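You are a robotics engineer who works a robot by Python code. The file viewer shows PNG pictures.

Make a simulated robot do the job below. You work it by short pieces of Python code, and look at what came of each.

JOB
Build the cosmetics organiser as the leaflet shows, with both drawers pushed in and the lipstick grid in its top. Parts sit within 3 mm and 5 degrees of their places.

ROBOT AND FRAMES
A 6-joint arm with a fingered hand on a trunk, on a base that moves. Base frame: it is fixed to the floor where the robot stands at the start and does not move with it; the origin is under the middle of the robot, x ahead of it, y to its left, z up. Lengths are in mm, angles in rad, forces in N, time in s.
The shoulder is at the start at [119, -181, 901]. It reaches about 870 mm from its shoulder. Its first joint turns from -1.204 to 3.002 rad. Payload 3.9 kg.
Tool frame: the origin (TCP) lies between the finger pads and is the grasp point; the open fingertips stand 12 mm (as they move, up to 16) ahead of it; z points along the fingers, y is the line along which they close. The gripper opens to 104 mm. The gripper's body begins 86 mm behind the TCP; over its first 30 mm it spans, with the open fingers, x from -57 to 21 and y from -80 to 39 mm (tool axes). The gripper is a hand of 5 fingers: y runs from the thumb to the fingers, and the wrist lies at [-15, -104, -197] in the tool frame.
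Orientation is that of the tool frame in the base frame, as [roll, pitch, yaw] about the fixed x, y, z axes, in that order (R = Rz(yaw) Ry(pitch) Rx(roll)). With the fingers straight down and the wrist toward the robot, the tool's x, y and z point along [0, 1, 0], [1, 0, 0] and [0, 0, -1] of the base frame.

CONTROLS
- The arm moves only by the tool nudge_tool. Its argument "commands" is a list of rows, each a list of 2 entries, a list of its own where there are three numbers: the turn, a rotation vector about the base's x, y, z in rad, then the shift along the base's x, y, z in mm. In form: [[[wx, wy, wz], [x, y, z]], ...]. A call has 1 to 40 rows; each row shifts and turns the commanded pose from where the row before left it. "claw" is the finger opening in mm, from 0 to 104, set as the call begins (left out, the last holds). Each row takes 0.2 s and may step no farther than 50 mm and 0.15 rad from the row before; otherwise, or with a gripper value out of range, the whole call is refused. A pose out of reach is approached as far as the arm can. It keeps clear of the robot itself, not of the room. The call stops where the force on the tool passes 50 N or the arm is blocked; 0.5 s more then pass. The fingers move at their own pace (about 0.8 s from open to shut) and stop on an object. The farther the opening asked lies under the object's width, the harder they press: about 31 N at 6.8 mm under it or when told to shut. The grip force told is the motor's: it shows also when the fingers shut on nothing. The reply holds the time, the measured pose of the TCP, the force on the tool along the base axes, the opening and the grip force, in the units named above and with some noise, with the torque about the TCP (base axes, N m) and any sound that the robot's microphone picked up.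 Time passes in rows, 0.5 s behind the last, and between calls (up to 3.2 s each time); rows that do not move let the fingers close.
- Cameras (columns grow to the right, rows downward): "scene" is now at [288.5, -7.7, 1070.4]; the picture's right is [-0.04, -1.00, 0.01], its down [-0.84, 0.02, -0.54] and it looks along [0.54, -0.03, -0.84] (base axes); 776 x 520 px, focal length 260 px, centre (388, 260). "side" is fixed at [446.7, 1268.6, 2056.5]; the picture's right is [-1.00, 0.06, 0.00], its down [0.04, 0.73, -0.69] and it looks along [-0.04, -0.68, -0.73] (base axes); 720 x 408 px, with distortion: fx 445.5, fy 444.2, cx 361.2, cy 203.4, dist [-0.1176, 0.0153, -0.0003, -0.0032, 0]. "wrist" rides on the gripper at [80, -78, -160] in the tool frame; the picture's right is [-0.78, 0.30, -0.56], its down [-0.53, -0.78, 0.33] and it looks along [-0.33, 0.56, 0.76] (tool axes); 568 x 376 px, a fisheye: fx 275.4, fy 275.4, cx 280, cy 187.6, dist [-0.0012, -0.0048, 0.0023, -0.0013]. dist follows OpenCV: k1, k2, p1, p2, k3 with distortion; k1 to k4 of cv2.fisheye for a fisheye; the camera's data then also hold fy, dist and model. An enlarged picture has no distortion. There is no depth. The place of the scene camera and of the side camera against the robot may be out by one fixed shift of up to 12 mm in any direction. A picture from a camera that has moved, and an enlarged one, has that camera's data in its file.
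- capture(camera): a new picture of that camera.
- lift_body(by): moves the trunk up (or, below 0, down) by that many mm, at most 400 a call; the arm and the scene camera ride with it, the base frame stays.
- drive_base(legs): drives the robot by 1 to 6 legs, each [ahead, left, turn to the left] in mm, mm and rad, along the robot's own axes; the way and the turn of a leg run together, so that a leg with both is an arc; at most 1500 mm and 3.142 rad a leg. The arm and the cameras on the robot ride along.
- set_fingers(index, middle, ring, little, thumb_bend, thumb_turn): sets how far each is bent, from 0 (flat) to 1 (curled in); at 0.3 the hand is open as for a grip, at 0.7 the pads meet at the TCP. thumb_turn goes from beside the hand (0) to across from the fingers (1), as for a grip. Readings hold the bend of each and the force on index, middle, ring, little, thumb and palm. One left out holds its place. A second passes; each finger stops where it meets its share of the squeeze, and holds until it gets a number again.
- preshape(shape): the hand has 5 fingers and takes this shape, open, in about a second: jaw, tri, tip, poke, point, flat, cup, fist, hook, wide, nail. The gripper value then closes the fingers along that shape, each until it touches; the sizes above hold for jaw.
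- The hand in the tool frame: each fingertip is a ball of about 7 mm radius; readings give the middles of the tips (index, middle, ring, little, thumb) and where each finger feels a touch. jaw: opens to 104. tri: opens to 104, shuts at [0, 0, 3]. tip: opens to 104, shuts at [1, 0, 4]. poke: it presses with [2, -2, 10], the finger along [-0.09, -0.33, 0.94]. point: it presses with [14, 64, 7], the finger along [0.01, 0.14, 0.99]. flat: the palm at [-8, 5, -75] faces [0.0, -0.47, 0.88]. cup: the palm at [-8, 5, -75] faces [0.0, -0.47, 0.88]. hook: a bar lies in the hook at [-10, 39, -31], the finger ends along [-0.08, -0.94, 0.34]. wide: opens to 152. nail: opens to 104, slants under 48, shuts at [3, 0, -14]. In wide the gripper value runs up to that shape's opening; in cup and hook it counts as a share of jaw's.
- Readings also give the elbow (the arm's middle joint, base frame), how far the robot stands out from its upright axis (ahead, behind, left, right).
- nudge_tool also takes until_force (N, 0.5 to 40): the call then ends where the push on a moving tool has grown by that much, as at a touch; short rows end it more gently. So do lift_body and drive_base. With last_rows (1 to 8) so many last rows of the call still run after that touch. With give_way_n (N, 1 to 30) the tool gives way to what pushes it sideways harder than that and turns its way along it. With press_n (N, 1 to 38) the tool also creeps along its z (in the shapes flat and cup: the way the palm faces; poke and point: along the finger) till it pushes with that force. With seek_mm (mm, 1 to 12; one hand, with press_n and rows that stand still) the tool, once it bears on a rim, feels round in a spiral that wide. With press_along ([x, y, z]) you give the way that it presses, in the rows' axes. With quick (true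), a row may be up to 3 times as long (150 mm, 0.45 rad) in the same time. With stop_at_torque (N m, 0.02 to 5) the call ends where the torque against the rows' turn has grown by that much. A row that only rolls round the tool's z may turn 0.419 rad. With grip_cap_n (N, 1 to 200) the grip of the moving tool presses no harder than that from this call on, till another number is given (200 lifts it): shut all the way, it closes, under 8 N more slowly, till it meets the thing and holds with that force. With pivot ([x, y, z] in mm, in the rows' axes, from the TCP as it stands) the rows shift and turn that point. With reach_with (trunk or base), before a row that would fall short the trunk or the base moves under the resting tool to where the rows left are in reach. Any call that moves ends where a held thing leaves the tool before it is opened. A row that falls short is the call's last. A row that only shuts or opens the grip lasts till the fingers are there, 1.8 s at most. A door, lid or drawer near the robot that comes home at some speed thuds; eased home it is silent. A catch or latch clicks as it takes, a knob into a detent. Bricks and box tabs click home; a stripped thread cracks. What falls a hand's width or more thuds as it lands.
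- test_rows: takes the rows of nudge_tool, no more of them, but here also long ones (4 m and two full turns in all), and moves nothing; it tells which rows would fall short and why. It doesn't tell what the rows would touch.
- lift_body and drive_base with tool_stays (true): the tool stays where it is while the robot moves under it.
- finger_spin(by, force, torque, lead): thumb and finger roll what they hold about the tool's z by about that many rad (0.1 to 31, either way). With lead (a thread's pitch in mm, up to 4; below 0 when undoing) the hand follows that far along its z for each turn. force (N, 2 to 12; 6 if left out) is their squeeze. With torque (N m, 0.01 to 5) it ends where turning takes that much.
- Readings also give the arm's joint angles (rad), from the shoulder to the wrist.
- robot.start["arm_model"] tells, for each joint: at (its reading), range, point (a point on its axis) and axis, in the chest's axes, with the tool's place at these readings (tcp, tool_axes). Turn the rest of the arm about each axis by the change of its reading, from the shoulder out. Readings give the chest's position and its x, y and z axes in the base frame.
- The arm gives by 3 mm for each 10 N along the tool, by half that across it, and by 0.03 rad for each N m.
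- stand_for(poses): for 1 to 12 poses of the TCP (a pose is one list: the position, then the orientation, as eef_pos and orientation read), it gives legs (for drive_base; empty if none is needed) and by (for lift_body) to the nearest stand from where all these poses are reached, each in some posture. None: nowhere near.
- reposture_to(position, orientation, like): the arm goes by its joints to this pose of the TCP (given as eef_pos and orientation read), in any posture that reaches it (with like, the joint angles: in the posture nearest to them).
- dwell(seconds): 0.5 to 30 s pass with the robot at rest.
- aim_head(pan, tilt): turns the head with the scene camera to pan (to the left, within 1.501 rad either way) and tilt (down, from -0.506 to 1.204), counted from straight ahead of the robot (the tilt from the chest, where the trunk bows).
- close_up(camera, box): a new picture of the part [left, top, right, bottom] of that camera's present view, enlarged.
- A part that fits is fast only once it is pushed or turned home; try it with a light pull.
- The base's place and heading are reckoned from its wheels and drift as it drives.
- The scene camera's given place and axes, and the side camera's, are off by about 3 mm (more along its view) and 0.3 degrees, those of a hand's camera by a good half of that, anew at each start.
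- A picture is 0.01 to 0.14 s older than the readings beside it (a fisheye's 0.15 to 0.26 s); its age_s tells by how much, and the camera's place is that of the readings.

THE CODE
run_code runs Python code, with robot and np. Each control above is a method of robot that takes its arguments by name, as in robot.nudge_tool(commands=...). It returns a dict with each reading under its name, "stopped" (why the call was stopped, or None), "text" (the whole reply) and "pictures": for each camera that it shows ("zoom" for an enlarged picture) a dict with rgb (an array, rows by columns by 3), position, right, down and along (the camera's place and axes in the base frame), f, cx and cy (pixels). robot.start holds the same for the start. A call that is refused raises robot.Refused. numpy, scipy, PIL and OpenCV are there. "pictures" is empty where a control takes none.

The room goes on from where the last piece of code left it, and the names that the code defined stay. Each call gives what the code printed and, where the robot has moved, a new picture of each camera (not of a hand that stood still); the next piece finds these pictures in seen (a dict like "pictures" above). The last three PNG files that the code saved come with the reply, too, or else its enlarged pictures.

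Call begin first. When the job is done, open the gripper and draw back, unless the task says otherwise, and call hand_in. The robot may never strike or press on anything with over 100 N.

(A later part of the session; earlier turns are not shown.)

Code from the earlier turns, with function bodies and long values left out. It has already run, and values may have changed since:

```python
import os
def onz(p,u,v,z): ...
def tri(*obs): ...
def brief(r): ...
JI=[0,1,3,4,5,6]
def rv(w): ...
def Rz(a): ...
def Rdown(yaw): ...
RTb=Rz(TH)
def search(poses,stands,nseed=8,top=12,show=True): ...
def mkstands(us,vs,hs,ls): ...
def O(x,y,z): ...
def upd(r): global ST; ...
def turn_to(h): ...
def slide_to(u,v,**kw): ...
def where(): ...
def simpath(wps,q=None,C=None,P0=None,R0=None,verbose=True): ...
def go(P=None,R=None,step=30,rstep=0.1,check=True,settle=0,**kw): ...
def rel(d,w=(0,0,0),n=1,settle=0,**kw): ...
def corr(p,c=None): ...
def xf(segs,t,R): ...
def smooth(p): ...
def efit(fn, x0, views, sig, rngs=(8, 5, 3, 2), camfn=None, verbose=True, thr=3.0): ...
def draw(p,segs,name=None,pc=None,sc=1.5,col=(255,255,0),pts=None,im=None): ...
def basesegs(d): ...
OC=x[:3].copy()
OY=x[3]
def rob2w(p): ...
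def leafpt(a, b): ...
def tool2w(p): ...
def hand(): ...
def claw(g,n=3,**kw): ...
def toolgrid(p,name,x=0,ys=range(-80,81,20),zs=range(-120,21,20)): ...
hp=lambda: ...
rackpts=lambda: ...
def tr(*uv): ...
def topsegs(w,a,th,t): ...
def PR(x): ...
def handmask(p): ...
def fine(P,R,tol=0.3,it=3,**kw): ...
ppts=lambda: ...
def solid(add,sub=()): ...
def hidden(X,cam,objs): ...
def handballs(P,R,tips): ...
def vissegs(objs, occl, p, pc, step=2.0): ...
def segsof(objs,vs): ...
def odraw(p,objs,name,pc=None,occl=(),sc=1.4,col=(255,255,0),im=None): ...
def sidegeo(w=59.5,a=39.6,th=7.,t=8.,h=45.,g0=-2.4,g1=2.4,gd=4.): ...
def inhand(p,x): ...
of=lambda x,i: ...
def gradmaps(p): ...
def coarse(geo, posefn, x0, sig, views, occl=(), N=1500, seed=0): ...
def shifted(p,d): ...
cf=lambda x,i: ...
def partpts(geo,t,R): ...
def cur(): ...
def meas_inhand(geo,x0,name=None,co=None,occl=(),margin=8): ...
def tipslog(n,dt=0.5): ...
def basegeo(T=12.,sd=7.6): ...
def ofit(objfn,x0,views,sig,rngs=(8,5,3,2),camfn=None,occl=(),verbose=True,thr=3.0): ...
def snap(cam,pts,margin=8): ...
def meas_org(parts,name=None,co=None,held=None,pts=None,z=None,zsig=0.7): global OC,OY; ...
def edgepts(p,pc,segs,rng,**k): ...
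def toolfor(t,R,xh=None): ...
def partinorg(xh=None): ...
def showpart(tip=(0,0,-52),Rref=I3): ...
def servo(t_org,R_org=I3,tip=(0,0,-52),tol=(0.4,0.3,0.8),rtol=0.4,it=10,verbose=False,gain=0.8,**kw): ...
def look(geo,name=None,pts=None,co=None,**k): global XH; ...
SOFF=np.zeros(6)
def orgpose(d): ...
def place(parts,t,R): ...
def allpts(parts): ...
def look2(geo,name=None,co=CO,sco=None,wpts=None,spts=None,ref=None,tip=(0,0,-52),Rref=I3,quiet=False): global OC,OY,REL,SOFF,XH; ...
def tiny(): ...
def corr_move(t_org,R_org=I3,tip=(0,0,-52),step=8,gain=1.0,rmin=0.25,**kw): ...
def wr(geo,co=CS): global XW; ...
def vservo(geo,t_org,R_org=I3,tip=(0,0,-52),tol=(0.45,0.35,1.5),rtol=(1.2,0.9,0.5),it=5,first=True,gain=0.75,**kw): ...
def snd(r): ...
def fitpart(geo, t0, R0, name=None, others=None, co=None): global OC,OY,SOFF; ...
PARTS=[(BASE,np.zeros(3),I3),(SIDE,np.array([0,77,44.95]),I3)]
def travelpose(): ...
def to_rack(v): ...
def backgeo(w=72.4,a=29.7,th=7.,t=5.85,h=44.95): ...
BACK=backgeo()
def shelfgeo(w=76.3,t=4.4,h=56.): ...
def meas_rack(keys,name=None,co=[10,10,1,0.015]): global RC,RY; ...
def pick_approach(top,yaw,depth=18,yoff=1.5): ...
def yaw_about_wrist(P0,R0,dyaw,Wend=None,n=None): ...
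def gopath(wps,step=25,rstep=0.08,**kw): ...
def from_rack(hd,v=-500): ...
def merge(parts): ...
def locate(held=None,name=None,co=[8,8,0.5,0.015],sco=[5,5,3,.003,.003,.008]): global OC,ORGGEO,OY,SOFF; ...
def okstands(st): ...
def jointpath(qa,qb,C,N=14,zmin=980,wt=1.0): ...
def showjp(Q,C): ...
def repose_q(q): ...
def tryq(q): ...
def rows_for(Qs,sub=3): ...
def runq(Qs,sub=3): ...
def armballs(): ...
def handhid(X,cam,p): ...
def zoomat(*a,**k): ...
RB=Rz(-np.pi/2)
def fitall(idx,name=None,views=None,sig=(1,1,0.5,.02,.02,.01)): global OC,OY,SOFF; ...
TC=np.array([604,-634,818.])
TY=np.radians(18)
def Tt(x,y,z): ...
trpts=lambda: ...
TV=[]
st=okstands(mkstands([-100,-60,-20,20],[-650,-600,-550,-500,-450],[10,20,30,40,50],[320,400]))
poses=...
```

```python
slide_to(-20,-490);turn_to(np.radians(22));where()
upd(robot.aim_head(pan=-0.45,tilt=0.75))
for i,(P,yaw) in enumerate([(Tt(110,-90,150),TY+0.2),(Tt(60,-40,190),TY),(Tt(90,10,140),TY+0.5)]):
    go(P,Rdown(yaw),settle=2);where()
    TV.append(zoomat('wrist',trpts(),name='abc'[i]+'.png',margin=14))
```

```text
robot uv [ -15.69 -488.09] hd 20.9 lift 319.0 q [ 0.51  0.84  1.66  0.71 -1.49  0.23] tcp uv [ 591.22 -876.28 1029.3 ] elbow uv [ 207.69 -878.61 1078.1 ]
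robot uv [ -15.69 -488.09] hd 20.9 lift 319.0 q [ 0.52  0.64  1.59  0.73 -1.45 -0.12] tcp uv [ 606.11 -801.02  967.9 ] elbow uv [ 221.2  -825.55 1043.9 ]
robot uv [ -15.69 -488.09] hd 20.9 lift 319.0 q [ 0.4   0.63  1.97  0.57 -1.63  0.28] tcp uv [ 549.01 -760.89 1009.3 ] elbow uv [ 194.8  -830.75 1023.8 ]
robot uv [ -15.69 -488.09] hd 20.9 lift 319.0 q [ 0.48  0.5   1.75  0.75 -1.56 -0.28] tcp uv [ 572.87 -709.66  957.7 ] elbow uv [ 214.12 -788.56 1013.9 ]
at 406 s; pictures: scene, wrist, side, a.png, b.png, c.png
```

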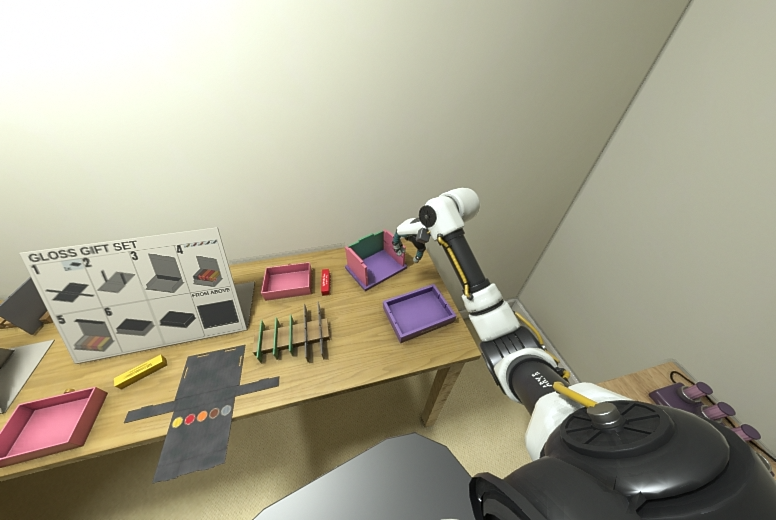

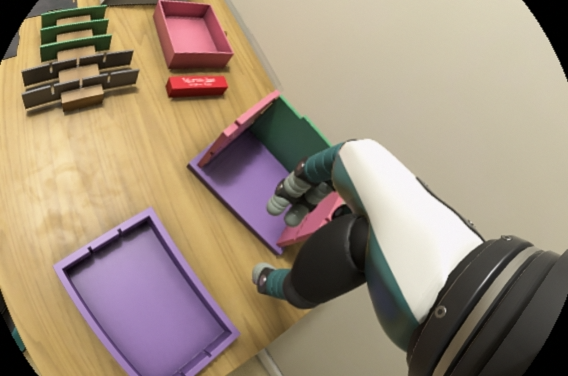

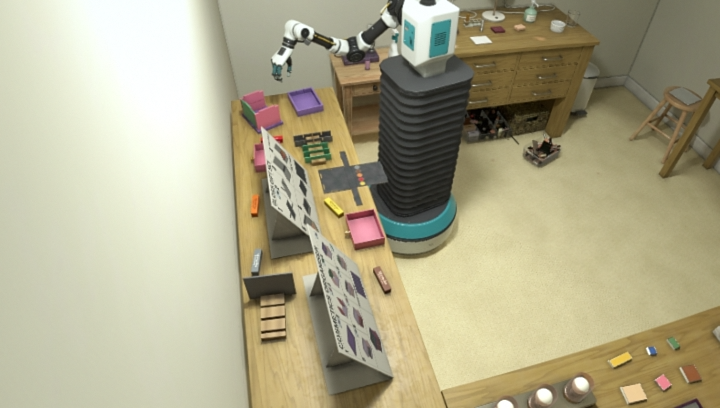

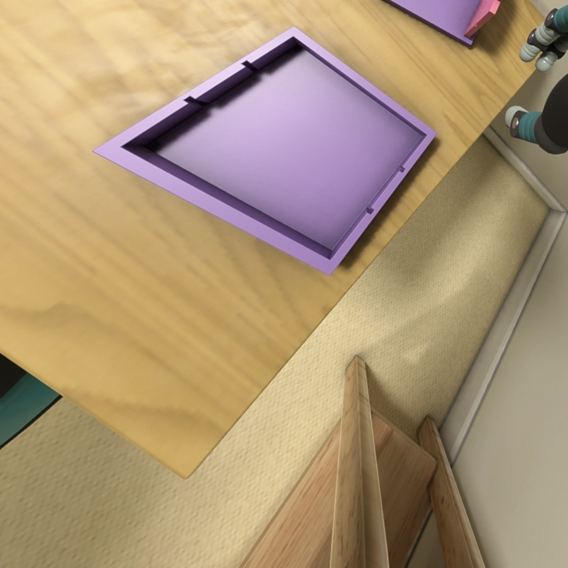

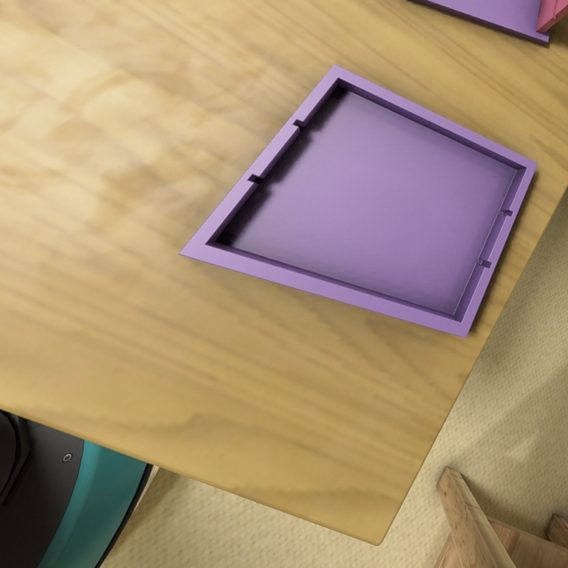

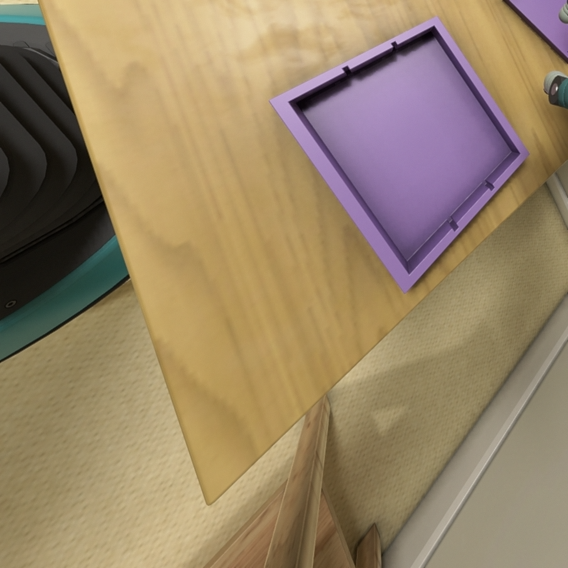

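```python
cs=[corr(v) for v in TV]
def tr(*uv): 
    X,e=tri(*[(c,*u) for c,u in zip(cs,uv) if u]);return X
cn=[tr((295,26),(335,64),(437,17)),tr((437,135),(537,163),(529,154)),tr((330,274),(468,336),(408,291)),tr((92,151),(179,254),(270,101))]
print(np.array(cn));TC=np.mean(cn,0);d=cn[0]-cn[3]+cn[1]-cn[2];TY=np.arctan2(d[1],d[0]);print(TC,np.degrees(TY))
for uv in [(339,78),(526,168),(461,320),(205,244),(293,123),(297,119),(248,179),(253,174),(258,183)]: print(Rz(-TY)@(onz(cs[1],*uv,TC[2])-TC))
def traygeo(hx=65.3,hy=89.5,H=35.,ix=57.3,iy=81.5,dep=23.,gx=19.2,gw=2.3,gd=4.):
    return solid([(-hx,hx,-hy,hy,-H,0)],[(-ix,ix,-iy,iy,-dep,0),(gx-gw,gx+gw,-iy-gd,iy+gd,-dep,0),(-gx-gw,-gx+gw,-iy-gd,iy+gd,-dep,0)])
TS=zoomat('scene',trpts(),name='tmp.png')
g0=[65.3,89.5,35,57.3,81.5,23,19.2,2.3,4]
d,s=coarse(traygeo(),lambda x,i:(TC+x[:3],Rz(TY)),SOFF[:3],[3,3,3],[TS]);print(d,s)
vs=TV+[TS]
of=lambda x,i:[(traygeo(*x[4:13]),x[:3]+x[13+6*i:16+6*i],rv(x[16+6*i:19+6*i])@Rz(x[3]))]
x0=np.r_[TC,TY,g0,np.zeros(18),d,SOFF[3:]]
x=ofit(of,x0,vs,[2,2,2,.02,.3,.3,2,1,1,2,.6,.3,.7]+[.6,.6,.6,.003,.003,.003]*3+[3,3,3,.004,.004,.004],rngs=(7,5,4,3,2,2));print(x[:3],np.degrees(x[3]),x[4:13],ofit.sd[4:13])
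odraw(TV[1],of(x,1),'a.png',sc=1.3);odraw(TS,of(x,3),'b.png',sc=1);os.remove('tmp.png')
```

```text
[[ 641.19 -524.66  811.01]
 [ 698.66 -697.09  805.75]
 [ 574.17 -734.47  818.09]
 [ 516.49 -566.42  814.64]]
[ 607.63 -630.66  812.37] 17.616341927870327
[56.14 81.98  0.  ]
[ 57.82 -81.11   0.  ]
[-56.8  -82.71   0.  ]
[-60.25  81.34   0.  ]
[16.35 86.5   0.  ]
[19.61 86.17  0.  ]
[-22.95  85.82   0.  ]
[-19.51  85.43   0.  ]
[-23.05  79.84   0.  ]
[-2.28  4.22 13.65] 0.8045454790348087
fit [(363, 0.22, 0.99), (519, 0.19, 1.0), (360, 0.19, 1.0), (684, 0.09, 1.0)] [ 606.46 -630.02  814.48] 18.277747604293186 [65.44 89.42 34.35 57.72 81.77 23.59 19.38  2.01  3.9 ] [0.15 0.19 0.28 0.14 0.19 0.2  0.15 0.13 0.2 ]
at 406 s; pictures: a.png, b.png
```

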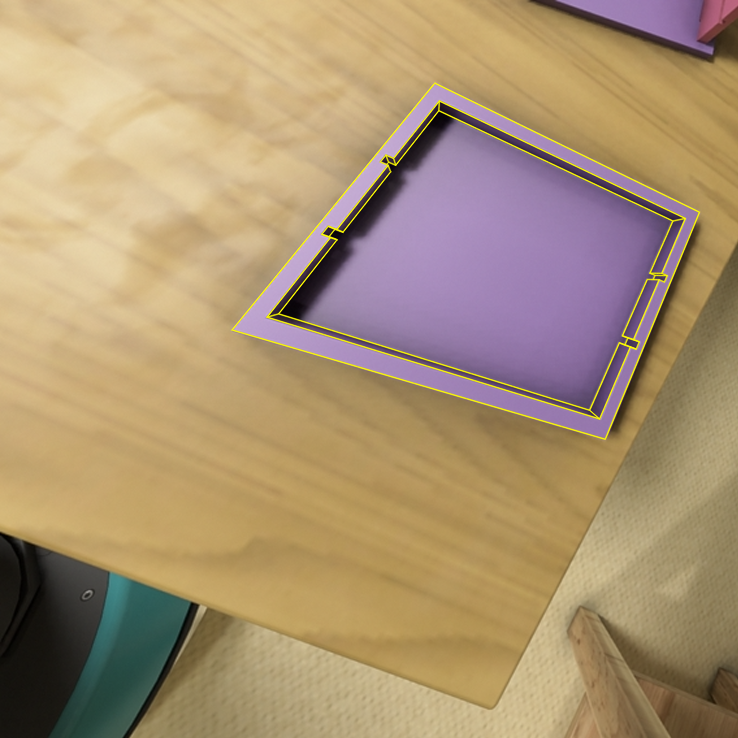

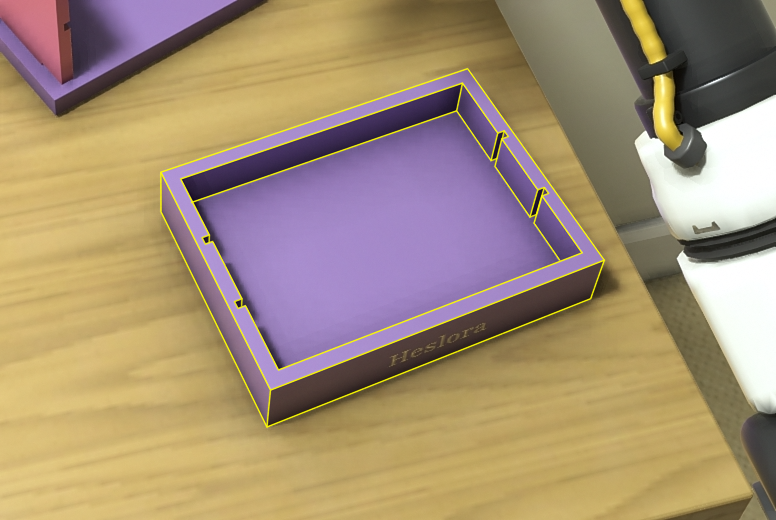

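```python
TG=x[4:13].copy();TRAY=traygeo(*TG);TC=x[:3].copy();TY=x[3]
go(Tt(0,0,90),Rdown(TY),settle=1)
upd(robot.preshape(shape='wide'));hand()
claw(152);hand()
claw(131);hand()
claw(152);hand();where()
z=zoomat('scene',[tool2w([0,y,z]) for y in(-100,100) for z in(-100,110)],name='a.png')
```

```text
wide gap 147.0 bend [0.15, 0.18, 0.21, 0.12, 0.0, 1.0] ff [0.0, 0.0, 0.0, 0.0, 0.0, 0.0] tips [[6.1, 81.2, -13.8], [-11.3, 80.3, -11.2], [-28.5, 74.2, -12.1], [-47.6, 69.8, -28.3], [0.7, -82.3, -12.8]]
wide gap 152.1 bend [0.14, 0.16, 0.13, 0.0, 0.0, 1.0] ff [0.0, 0.0, 0.0, 0.0, 0.0, 0.1] tips [[7.3, 83.6, -14.1], [-10.9, 82.8, -13.0], [-27.2, 83.8, -16.8], [-46.4, 78.7, -38.0], [0.0, -84.0, -15.9]]
wide gap 130.3 bend [0.22, 0.22, 0.21, 0.13, 0.0, 1.0] ff [0.0, 0.0, 0.0, 0.0, 0.1, 0.0] tips [[6.7, 72.7, -5.5], [-11.3, 73.0, -4.0], [-27.9, 73.1, -8.4], [-43.8, 70.3, -29.3], [0.4, -73.2, -6.1]]
wide gap 151.6 bend [0.14, 0.16, 0.13, 0.0, 0.0, 1.0] ff [0.1, 0.0, 0.0, 0.0, 0.0, 0.0] tips [[5.9, 82.5, -13.9], [-11.1, 83.7, -13.5], [-27.7, 84.5, -16.7], [-46.1, 77.1, -38.0], [0.0, -82.8, -15.3]]
robot uv [ -15.69 -488.09] hd 20.9 lift 319.0 q [ 0.07  0.48  2.09  0.37 -1.45  0.28] tcp uv [ 484.79 -724.9   904.8 ] elbow uv [ 108.29 -806.56  971.6 ]
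at 412 s; pictures: scene, wrist, side, a.png
```

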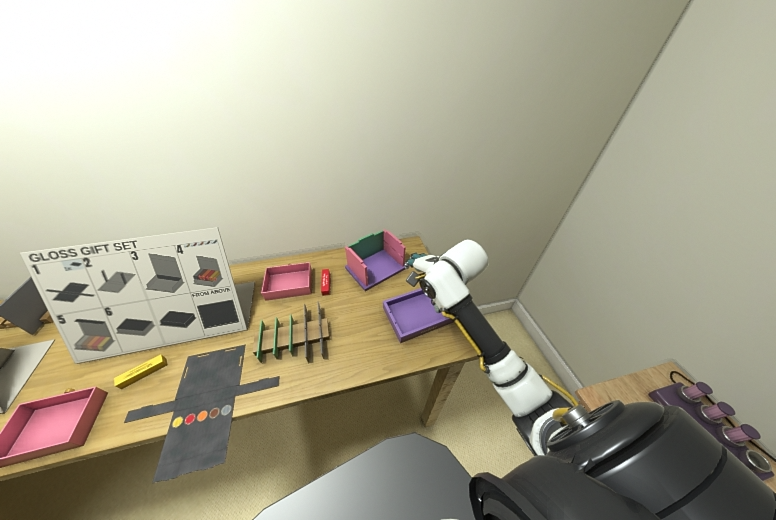

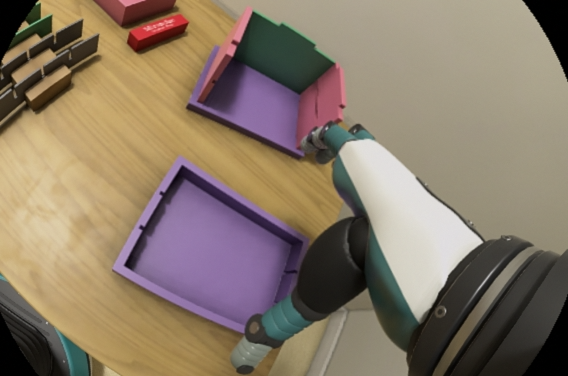

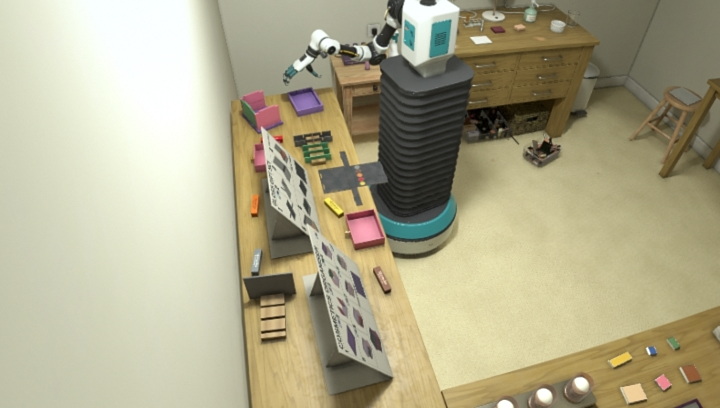

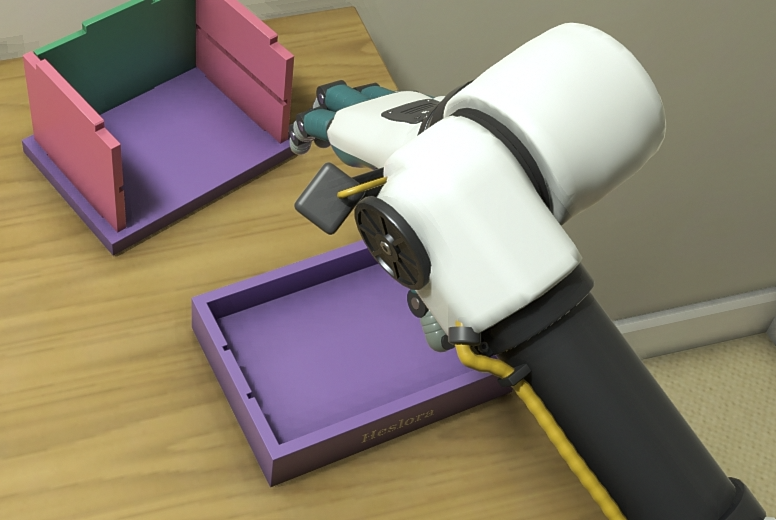

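```python
go(Tt(0,5,10),Rdown(TY),settle=1)
go(Tt(0,5,-18),Rdown(TY),step=5,until_force=3,settle=2);brief(ST);hand();where()
claw(140);hand()
z=zoomat('side',[tool2w([0,y,z]) for y in(-100,100) for z in(-100,20)],name='a.png')
```

```text
stop: None | pos [ 606.8 -626.4  797.4] ori [3.141, -0.003, 1.894] F [-0.9, -1.0, 1.5] M [-0.01, 0.08, -0.02] gap 151.6 gf 0.0
wide gap 151.6 bend [0.14, 0.16, 0.13, 0.0, 0.0, 1.0] ff [0.1, 0.1, 0.0, 0.0, 2.0, 0.1] tips [[5.9, 82.5, -13.9], [-11.1, 83.7, -13.5], [-27.7, 84.5, -16.7], [-46.1, 77.1, -38.0], [0.9, -83.5, -16.6]]
robot uv [ -15.69 -488.09] hd 20.9 lift 319.0 q [ 0.01  0.34  1.83  0.26 -1.16  0.15] tcp uv [ 488.81 -722.25  797.4 ] elbow uv [  80.16 -767.38  952.9 ]
wide gap 144.4 bend [0.19, 0.2, 0.2, 0.12, 0.0, 1.0] ff [0.3, 0.1, 0.6, 0.0, 3.7, 0.0] tips [[5.1, 75.2, -10.2], [-11.9, 78.5, -9.4], [-27.4, 74.7, -8.7], [-43.1, 70.3, -29.5], [-0.6, -79.5, -10.6]]
at 417 s; pictures: scene, wrist, side, a.png
```

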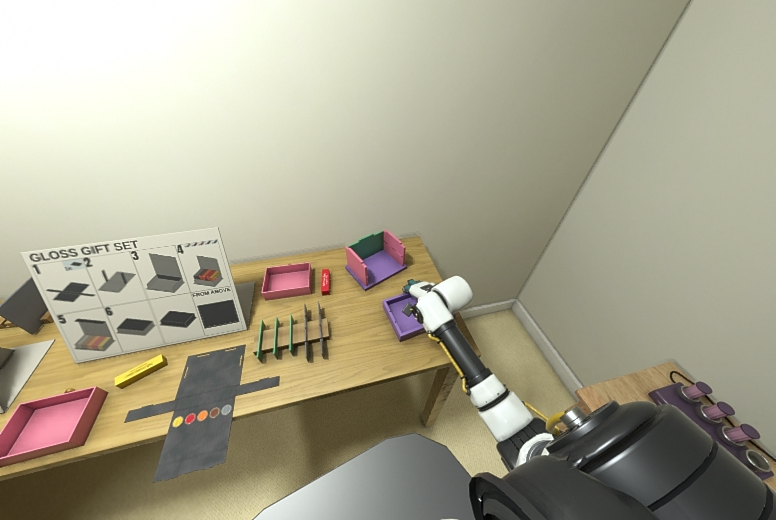

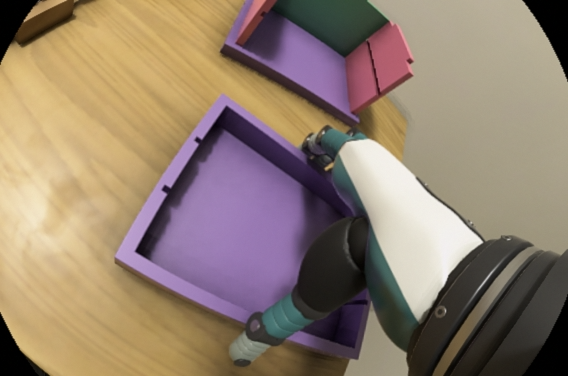

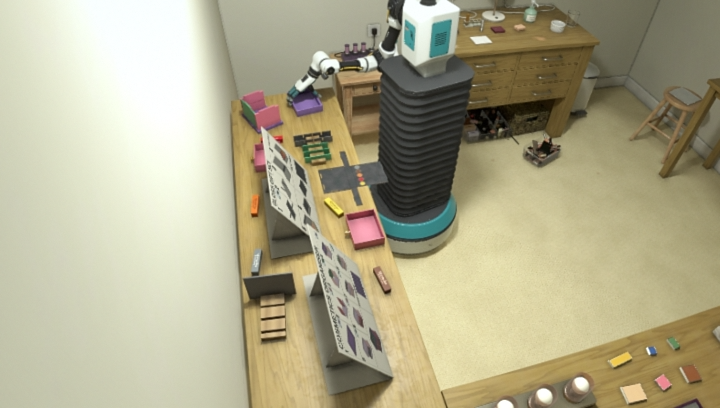

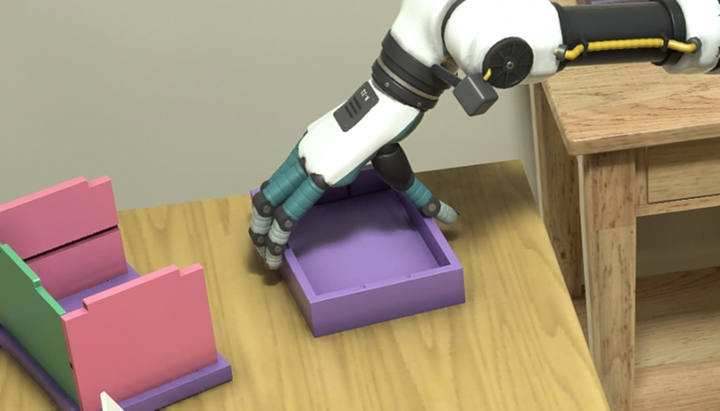

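```python
claw(152);go(Tt(0,5,60),Rdown(TY),step=10,settle=1)
upd(robot.preshape(shape='jaw'));claw(74);hand()
def meas_obj(geo,t,yaw,name=None,co=None,occl=(),zsig=0.7,margin=10):
    z=snap('wrist',partpts(geo,t,Rz(yaw)),margin=margin);x0=np.r_[t,yaw]
    if co is not None: x0,s=coarse(geo,lambda x,i:(x[:3],Rz(x[3])),x0,co,[z],N=2500,occl=occl);x0[2]=t[2];print('coarse %.2f'%s,end=' ')
    x=ofit(lambda x,i:[(geo,x[:3],Rz(x[3]))],x0,[z],[2,2,zsig,.02],rngs=(7,5,3,2),occl=occl);print('obj',x[:3],np.degrees(x[3]).round(2),'delta',x[:3]-t)
    if name: odraw(z,[(geo,x[:3],Rz(x[3]))],name,sc=1,occl=occl)
    return x[:3],x[3]
TC,TY=meas_obj(TRAY,TC,TY,co=[3,3,.5,.02],zsig=1.5)
go(Tt(0,7,15),Rdown(TY),settle=1)
go(Tt(0,7,-8),Rdown(TY),step=5,until_force=3,settle=2);brief(ST);hand()
for g in (84,89):
    claw(g);hand();brief(ST);print(ST.get('touch'))
z=zoomat('side',[tool2w([0,y,z]) for y in(-100,100) for z in(-100,20)],name='a.png')
```

```text
jaw gap 75.1 bend [0.42, 0.42, 0.41, 0.42, 0.41, 0.99] ff [0.1, 0.0, 0.1, 0.0, 0.1, 0.1] tips [[6.2, 43.8, 3.9], [-10.9, 43.4, 4.8], [-26.8, 45.1, 0.0], [-41.9, 45.7, -13.1], [0.1, -45.0, 2.9]]
coarse 0.77 fit [(360, 0.16, 0.95)] obj [ 611.05 -636.34  814.1 ] 18.36 delta [ 4.59 -6.32 -0.38]
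STOPPED: stopped in row 5: the force on the tool changed by as much as was asked; the commanded pose now lies on the row's line, as far along as the tool got
stop: stopped in row 5: the force on the tool changed by as much as was asked; the commanded pose now lies on the row's line, as far along as the tool got | pos [ 609.6 -631.2  811.6] ori [3.139, 0.0, 1.885] F [-0.5, -0.5, 0.1] M [-0.02, -0.03, -0.03] gap 75.0 gf 0.1
jaw gap 75.0 bend [0.41, 0.42, 0.41, 0.43, 0.41, 0.99] ff [0.0, 0.9, 0.0, 0.1, 0.0, 0.1] tips [[6.2, 43.8, 3.9], [-10.9, 43.4, 4.8], [-26.8, 45.1, 0.0], [-43.0, 44.6, -13.1], [0.1, -45.0, 2.9]]
jaw gap 83.4 bend [0.38, 0.38, 0.38, 0.38, 0.38, 0.99] ff [0.1, 4.8, 0.0, 0.0, 4.2, 0.0] tips [[5.6, 48.4, 3.4], [-11.3, 48.1, 3.8], [-27.0, 48.8, -0.3], [-43.3, 49.1, -15.0], [0.3, -46.9, 2.5]]
stop: None | pos [ 609.1 -630.9  813.6] ori [3.136, 0.002, 1.883] F [0.0, -0.6, 0.6] M [-0.01, -0.15, -0.04] gap 83.4 gf 0.1
[None, [-11.1, 59.8, -2.0], None, None, [2.6, -56.4, 1.5]]
jaw gap 89.1 bend [0.35, 0.38, 0.36, 0.37, 0.35, 0.99] ff [0.1, 11.5, 0.0, 0.1, 12.5, 0.0] tips [[5.7, 51.8, 3.6], [-11.3, 48.1, 3.8], [-28.7, 52.9, 0.0], [-43.2, 51.7, -15.8], [-0.9, -48.2, 4.4]]
stop: None | pos [ 609.5 -630.9  813.8] ori [3.13, 0.003, 1.881] F [0.6, -0.4, 2.0] M [0.06, -0.25, -0.13] gap 89.1 gf 0.1
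[None, [-10.4, 60.4, -2.0], None, None, [4.5, -56.6, 2.5]]
at 428 s; pictures: scene, wrist, side, a.png
```

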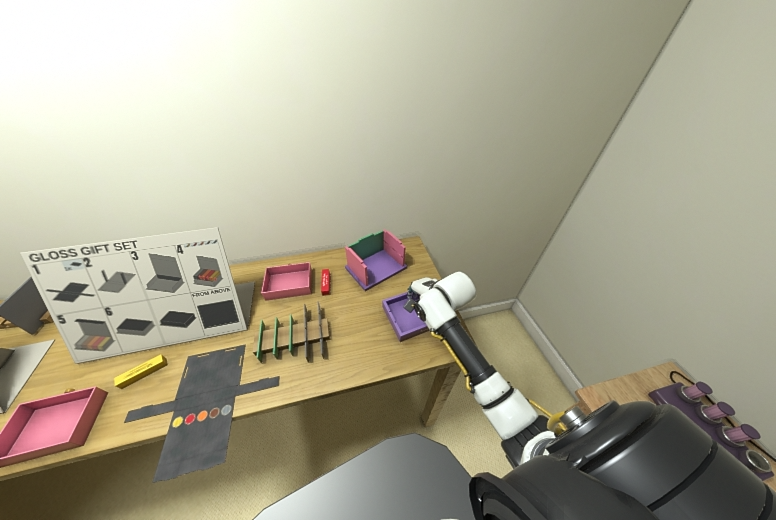

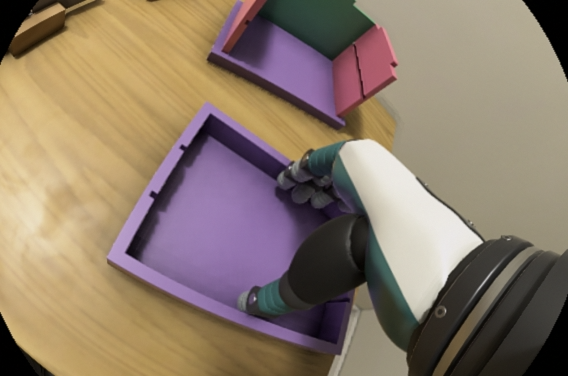

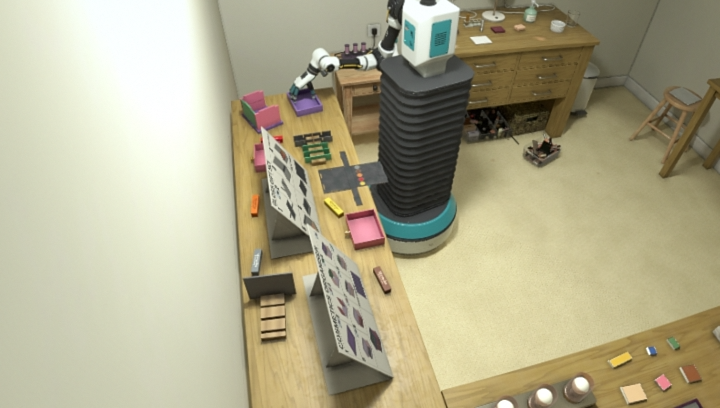

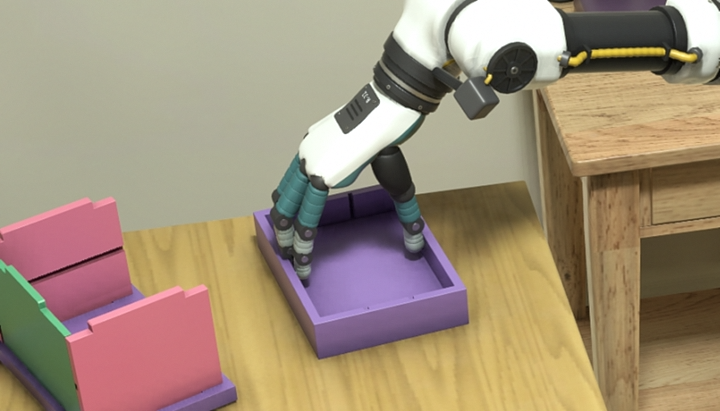

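```python
claw(72);rel([0,0,70],n=7,settle=1)
TC,TY=meas_obj(TRAY,TC,TY,co=[3,3,.5,.02],zsig=1.5);print(RTb.T@TC)
for sg in(1,-1):
    print('d',sg)
    simpath([(Tt(0,0,100),Rdown(TY+sg*np.pi/2)),(Tt(0,0,-18),Rdown(TY+sg*np.pi/2)),(Tt(0,0,190),Rdown(TY+sg*np.pi/2))])
    st=okstands(mkstands([-20,20,60,100],[-600,-550,-500,-450],[20,30,40,50,60],[250,320,400]))
    o=search([(O(0,0,z),Rdown(OY+sg*np.pi/2)) for z in(105,150,200)],st,show=False)
    for s,qs,sc_ in [a for a in o if a[1][0][5]<0 and a[1][0][1]<1.3][:5]: print((RTb.T@np.r_[s[:2],0])[:2],round(np.degrees(s[2])),s[3],round(sc_,2),qs[0][JI],qs[-1][JI])
tiny()
```

```text
coarse 0.79 fit [(404, 0.12, 0.95)] obj [ 613.05 -637.24  815.44] 18.69 delta [ 2.   -0.9   1.35]
[ 493.08 -734.02  815.44]
d 1
sim fails at [ 613.05 -637.24 1005.44] e [0.02] [ 0.62  0.7   1.64  1.46 -2.01 -1.08]
[ 100. -550.] 50 250 0.67 [ 0.31  1.18  1.58  1.79 -1.57 -1.17] [ 0.48  1.27  1.62  1.89 -1.7  -1.04]
[ 100. -550.] 50 320 0.67 [ 0.31  0.96  1.43  1.57 -1.62 -1.29] [ 0.38  1.11  1.55  1.73 -1.68 -1.14]
[  60. -500.] 60 400 0.67 [ 0.16  1.07  0.96  1.71 -1.49 -1.69] [-0.09  1.38  1.2   2.09 -1.38 -1.57]
[  60. -600.] 60 320 0.67 [ 0.22  1.11  1.32  1.71 -1.48 -1.31] [ 0.22  1.31  1.44  1.9  -1.49 -1.19]
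[ 100. -450.] 50 400 0.67 [ 0.25  0.96  1.07  1.57 -1.59 -1.68] [ 0.13  1.2   1.31  1.83 -1.56 -1.5 ]
d -1
sim fails at [ 613.05 -637.24  946.01] e [0.01] [ 0.48  0.02  1.65 -0.7  -2.01  1.26]
[  20. -450.] 30 400 1.01 [ 0.86  0.13  0.5  -0.58 -1.32  1.58] [ 0.84  0.14  0.84 -0.54 -1.59  1.39]
[  20. -450.] 20 320 0.89 [ 1.01 -0.04  0.54 -0.66 -1.43  1.46] [ 1.07 -0.05  0.75 -0.66 -1.64  1.3 ]
[  60. -450.] 20 400 0.85 [ 0.82 -0.05  0.58 -0.69 -1.34  1.54] [ 0.83 -0.06  0.88 -0.67 -1.58  1.35]
[ -20. -450.] 30 320 0.85 [ 1.05  0.15  0.44 -0.57 -1.39  1.49] [ 1.09  0.16  0.68 -0.56 -1.62  1.33]
[ 100. -450.] 20 400 0.79 [ 0.63 -0.08  0.92 -0.7  -1.46  1.45] [ 0.69 -0.08  1.14 -0.7  -1.68  1.28]
at 431 s; pictures: scene, wrist, side, t.png
```

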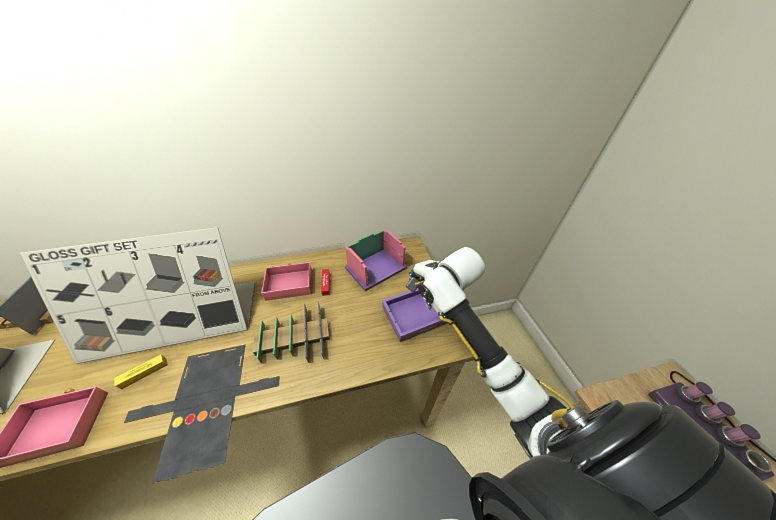

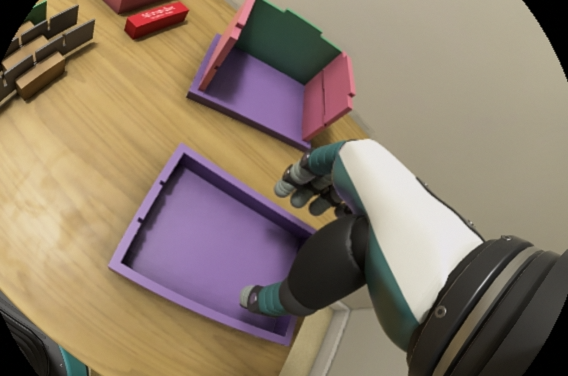

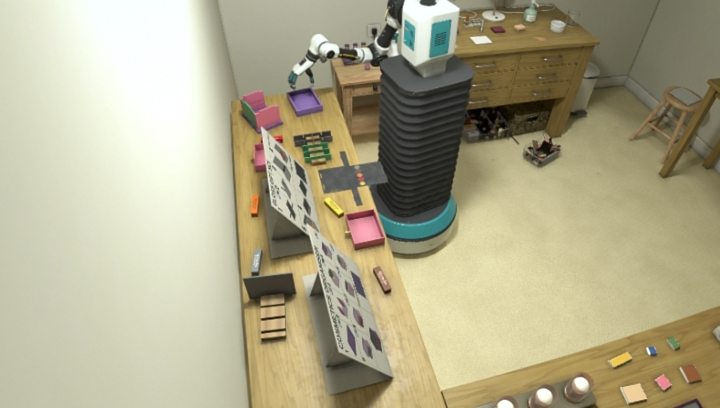

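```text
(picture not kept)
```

```python
RT=Rdown(TY+np.pi/2)
go(Tt(0,0,70),RT,settle=1);where()
upd(robot.preshape(shape='wide'));claw(120);hand()
TC,TY=meas_obj(TRAY,TC,TY,co=[3,3,.5,.02],zsig=1.5);RT=Rdown(TY+np.pi/2)
go(Tt(-4,0,15),RT,settle=1)
go(Tt(-4,0,-17),RT,step=5,until_force=3,settle=2);brief(ST);hand()
for g in (130,135,140):
    claw(g);hand();print(ST['force'],ST['moment'],ST.get('touch'))
z=zoomat('scene',[tool2w([0,y,z]) for y in(-100,100) for z in(-100,20)],name='a.png')
```

```text
robot uv [ -15.69 -488.09] hd 20.9 lift 319.0 q [ 0.47  0.59  1.52  1.26 -1.88 -1.31] tcp uv [ 493.46 -731.6   885.8 ] elbow uv [ 210.45 -815.13 1027.9 ]
wide gap 120.0 bend [0.27, 0.26, 0.25, 0.24, 0.07, 0.97] ff [0.0, 0.0, 0.0, 0.0, 0.1, 0.1] tips [[6.4, 65.6, -1.9], [-11.6, 67.3, -1.0], [-26.8, 66.7, -4.4], [-41.5, 62.6, -21.9], [0.2, -67.4, -3.3]]
coarse 0.83 fit [(407, 0.36, 0.78)] obj [ 609.07 -627.73  814.16] 18.71 delta [-3.97  9.51 -1.28]
stop: None | pos [ 604.  -627.8  798. ] ori [3.141, 0.0, -2.815] F [-0.5, -0.9, 0.4] M [0.07, 0.0, -0.01] gap 119.5 gf 0.1
wide gap 119.5 bend [0.27, 0.26, 0.25, 0.24, 0.07, 0.97] ff [0.0, 1.3, 0.1, 0.0, 0.1, 0.0] tips [[6.4, 65.6, -1.9], [-11.1, 65.5, -0.2], [-26.8, 66.7, -4.4], [-41.5, 62.6, -21.9], [0.2, -67.4, -3.3]]
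wide gap 130.6 bend [0.23, 0.22, 0.21, 0.13, 0.0, 1.0] ff [0.1, 1.6, 0.0, 0.1, 1.1, 0.0] tips [[5.4, 70.8, -4.9], [-11.1, 73.6, -4.6], [-28.1, 71.7, -8.0], [-43.4, 69.0, -29.1], [0.4, -72.1, -6.2]]
[0.5, 0.3, 0.6] [0.16, 0.04, 0.0] [None, [-10.3, 84.5, -15.8], None, None, [5.1, -79.8, -2.5]]
wide gap 132.8 bend [0.22, 0.23, 0.19, 0.11, 0.0, 1.0] ff [0.1, 2.3, 0.1, 0.0, 1.8, 0.0] tips [[5.7, 72.9, -7.2], [-10.8, 71.5, -4.4], [-27.2, 75.3, -9.4], [-43.7, 71.1, -30.0], [-0.3, -72.2, -4.7]]
[0.5, -1.5, 0.3] [0.14, 0.06, -0.02] [None, [-10.5, 83.8, -17.1], None, None, [4.7, -79.8, -2.3]]
wide gap 136.7 bend [0.24, 0.22, 0.18, 0.06, 0.0, 1.0] ff [0.0, 0.9, 0.3, 0.1, 0.0, 0.0] tips [[6.0, 71.3, -6.2], [-11.2, 72.9, -6.3], [-27.6, 77.1, -12.6], [-44.2, 73.3, -33.1], [0.1, -67.2, -4.4]]
[0.8, -1.1, -0.5] [0.07, 0.06, 0.01] [None, [-11.2, 84.1, -17.2], [-26.8, 83.4, -14.6], None, None]
at 446 s; pictures: scene, wrist, side, a.png
```

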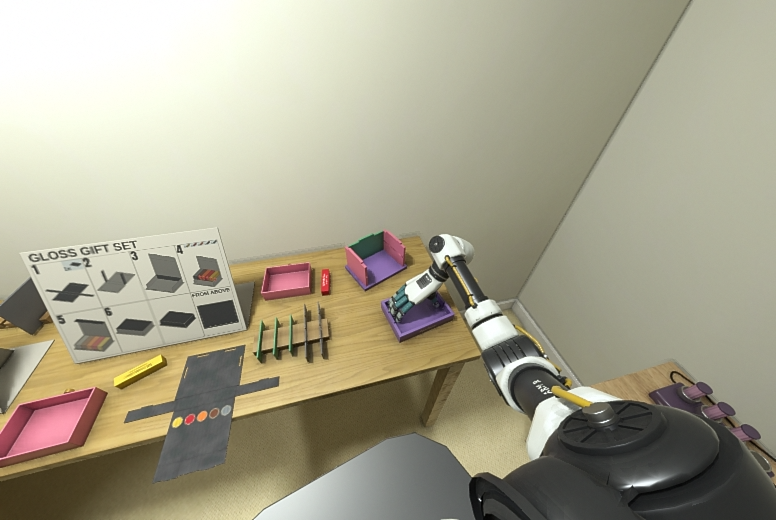

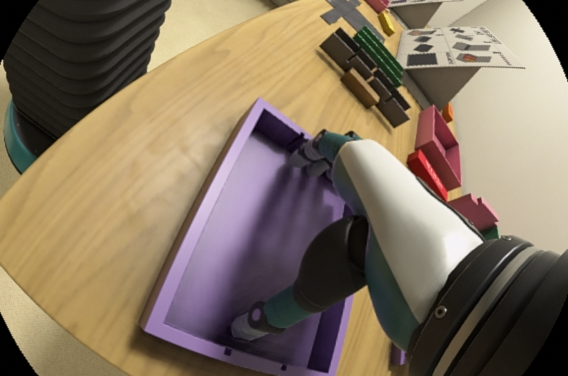

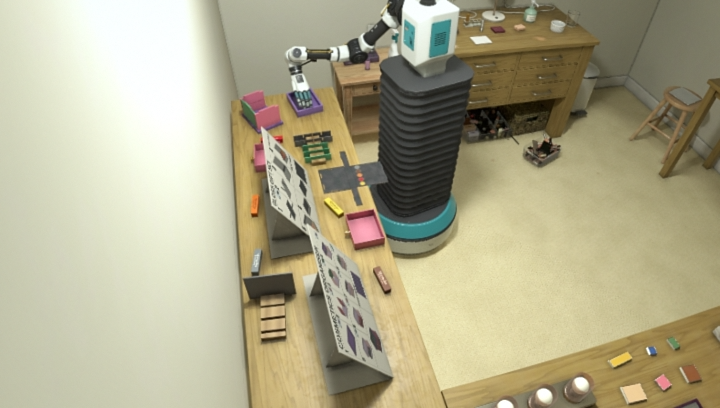

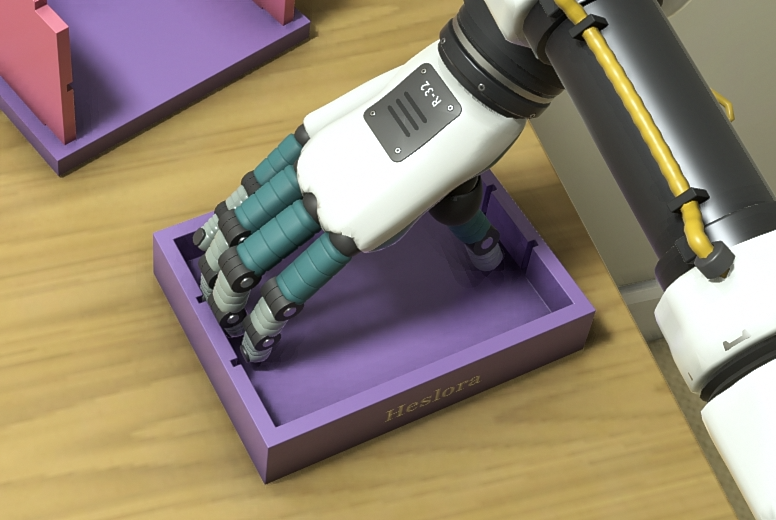

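```python
def ht(): hand();print('   F',ST.get('mean force',ST['force']),'M',ST['moment'],ST.get('touch'))
upd(robot.dwell(seconds=1));ht()
upd(robot.dwell(seconds=1));ht()
upd(robot.set_fingers(index=0.2,middle=0.21,ring=0.19,thumb_bend=0.0));ht()
upd(robot.dwell(seconds=1));ht()
tiny()
```

```text
wide gap 121.3 bend [0.2, 0.22, 0.18, 0.06, 0.12, 0.99] ff [1.2, 9.4, 1.5, 0.0, 12.6, 0.0] tips [[6.2, 76.0, -9.0], [-11.2, 72.9, -6.3], [-28.3, 77.6, -11.0], [-44.2, 73.3, -33.1], [-1.3, -71.8, -5.2]]
   F [-0.01, -0.03, 0.28] M [0.44, 0.11, 0.02] [[5.7, 81.6, -8.7], [-10.9, 82.8, -16.0], [-25.5, 83.7, -14.1], None, [3.0, -82.1, -4.1]]
wide gap 144.0 bend [0.21, 0.22, 0.18, 0.06, 0.14, 1.0] ff [3.7, 16.9, 2.9, 0.0, 23.4, 0.0] tips [[5.7, 74.6, -8.4], [-11.2, 72.9, -6.3], [-27.5, 76.6, -11.0], [-44.2, 73.3, -33.1], [-6.1, -72.6, -8.1]]
   F [0.17, 0.08, 0.39] M [0.38, 0.11, 0.03] [[7.6, 81.2, -6.9], [-9.7, 82.2, -16.6], [-24.7, 83.5, -13.7], None, [-2.3, -83.3, -8.2]]
fingers gap 133.0 bend [0.23, 0.26, 0.22, 0.06, 0.01, 1.0] ff [1.4, 3.0, 0.0, 0.0, 4.1, 0.0] tips [[6.8, 70.8, -4.9], [-11.1, 66.9, -2.3], [-29.1, 71.8, -5.1], [-44.2, 73.3, -33.1], [-17.8, -73.8, -9.2]]
   F [-0.21, 0.07, 2.05] M [0.07, 0.01, 0.09] [[10.1, 77.7, -1.0], [-10.0, 80.0, -14.6], None, None, [-15.1, -84.1, -7.2]]
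fingers gap 133.0 bend [0.23, 0.26, 0.22, 0.06, 0.01, 1.0] ff [1.3, 3.2, 0.0, 0.0, 4.0, 0.0] tips [[6.8, 70.8, -4.9], [-11.1, 66.9, -2.3], [-29.5, 71.4, -3.7], [-44.2, 73.3, -33.1], [-17.3, -75.2, -9.3]]
   F [0.35, 0.04, 2.92] M [0.16, 0.0, 0.09] [[9.8, 78.1, -2.4], [-10.0, 80.1, -15.3], None, None, [-14.0, -83.9, -7.1]]
at 450 s; pictures: scene, wrist, side, t.png
```

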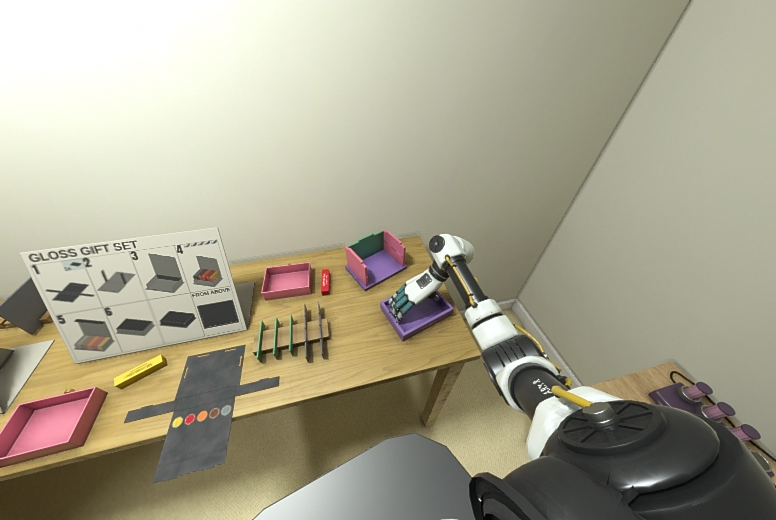

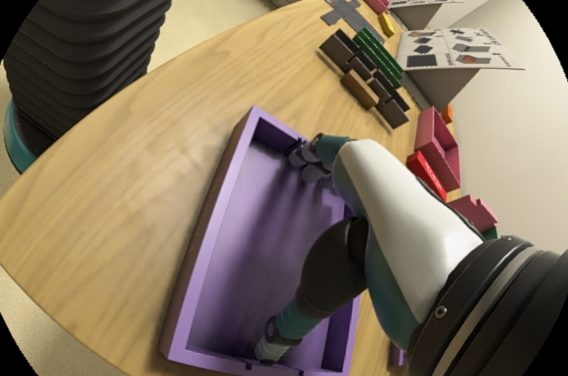

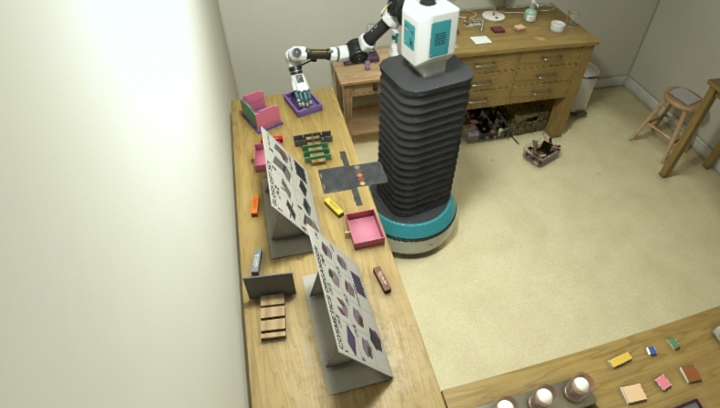

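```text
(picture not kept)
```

```python
upd(robot.set_fingers(index=0.31,middle=0.36,ring=0.31,little=0.35,thumb_bend=0.1));ht()
rel([0,0,70],n=7,settle=1)
def meas_obj2(geo,t,yaw,name=None,co=[6,6,.5,.08],occl=(),zsig=1.0,margin=10,show=0):
    zw=snap('wrist',partpts(geo,t,Rz(yaw)),margin=margin);zs=snap('scene',partpts(geo,t+SOFF[:3],Rz(yaw)),margin=margin);x0=np.r_[t,yaw]
    if co is not None: x0,s=coarse(geo,lambda x,i:(x[:3]+SOFF[:3]*i,Rz(x[3])),x0,co,[zw,zs],N=2500,occl=occl);x0[2]=t[2];print('coarse %.2f'%s,end=' ')
    f=lambda x,i:[(geo,x[:3]+i*x[4:7],Rz(x[3]+i*x[7]))]
    x=ofit(f,np.r_[x0,SOFF[:3],0],[zw,zs],[2,2,zsig,.02,1.5,1.5,1.5,.005],rngs=(8,6,4,3,2),occl=occl);print('obj',x[:3],np.degrees(x[3]).round(2),'delta',x[:3]-t,'soff',x[4:7])
    if name: odraw([zw,zs][show],f(x,show),name,sc=1,occl=occl)
    return x[:3],x[3]
TC,TY=meas_obj2(TRAY,TC,TY+0.08,'a.png');print(RTb.T@TC)
```

```text
fingers gap 126.4 bend [0.25, 0.29, 0.31, 0.3, 0.03, 1.0] ff [0.1, 3.4, 0.0, 0.0, 0.1, 0.1] tips [[6.6, 69.3, -3.1], [-10.9, 61.9, 1.1], [-27.9, 58.1, 0.5], [-43.9, 57.1, -18.6], [-22.2, -70.9, -6.8]]
   F [-0.3, 0.64, 2.24] M [0.22, 0.06, 0.03] [None, [-9.3, 63.0, 9.3], None, None, None]
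coarse 0.78 fit [(407, 0.29, 0.78), (541, 0.2, 0.96)] obj [ 618.06 -624.85  817.17] 25.68 delta [8.99 2.88 3.  ] soff [-0.64  2.73  8.54]
[ 500.17 -722.68  817.17]
at 453 s; pictures: scene, wrist, side, a.png
```

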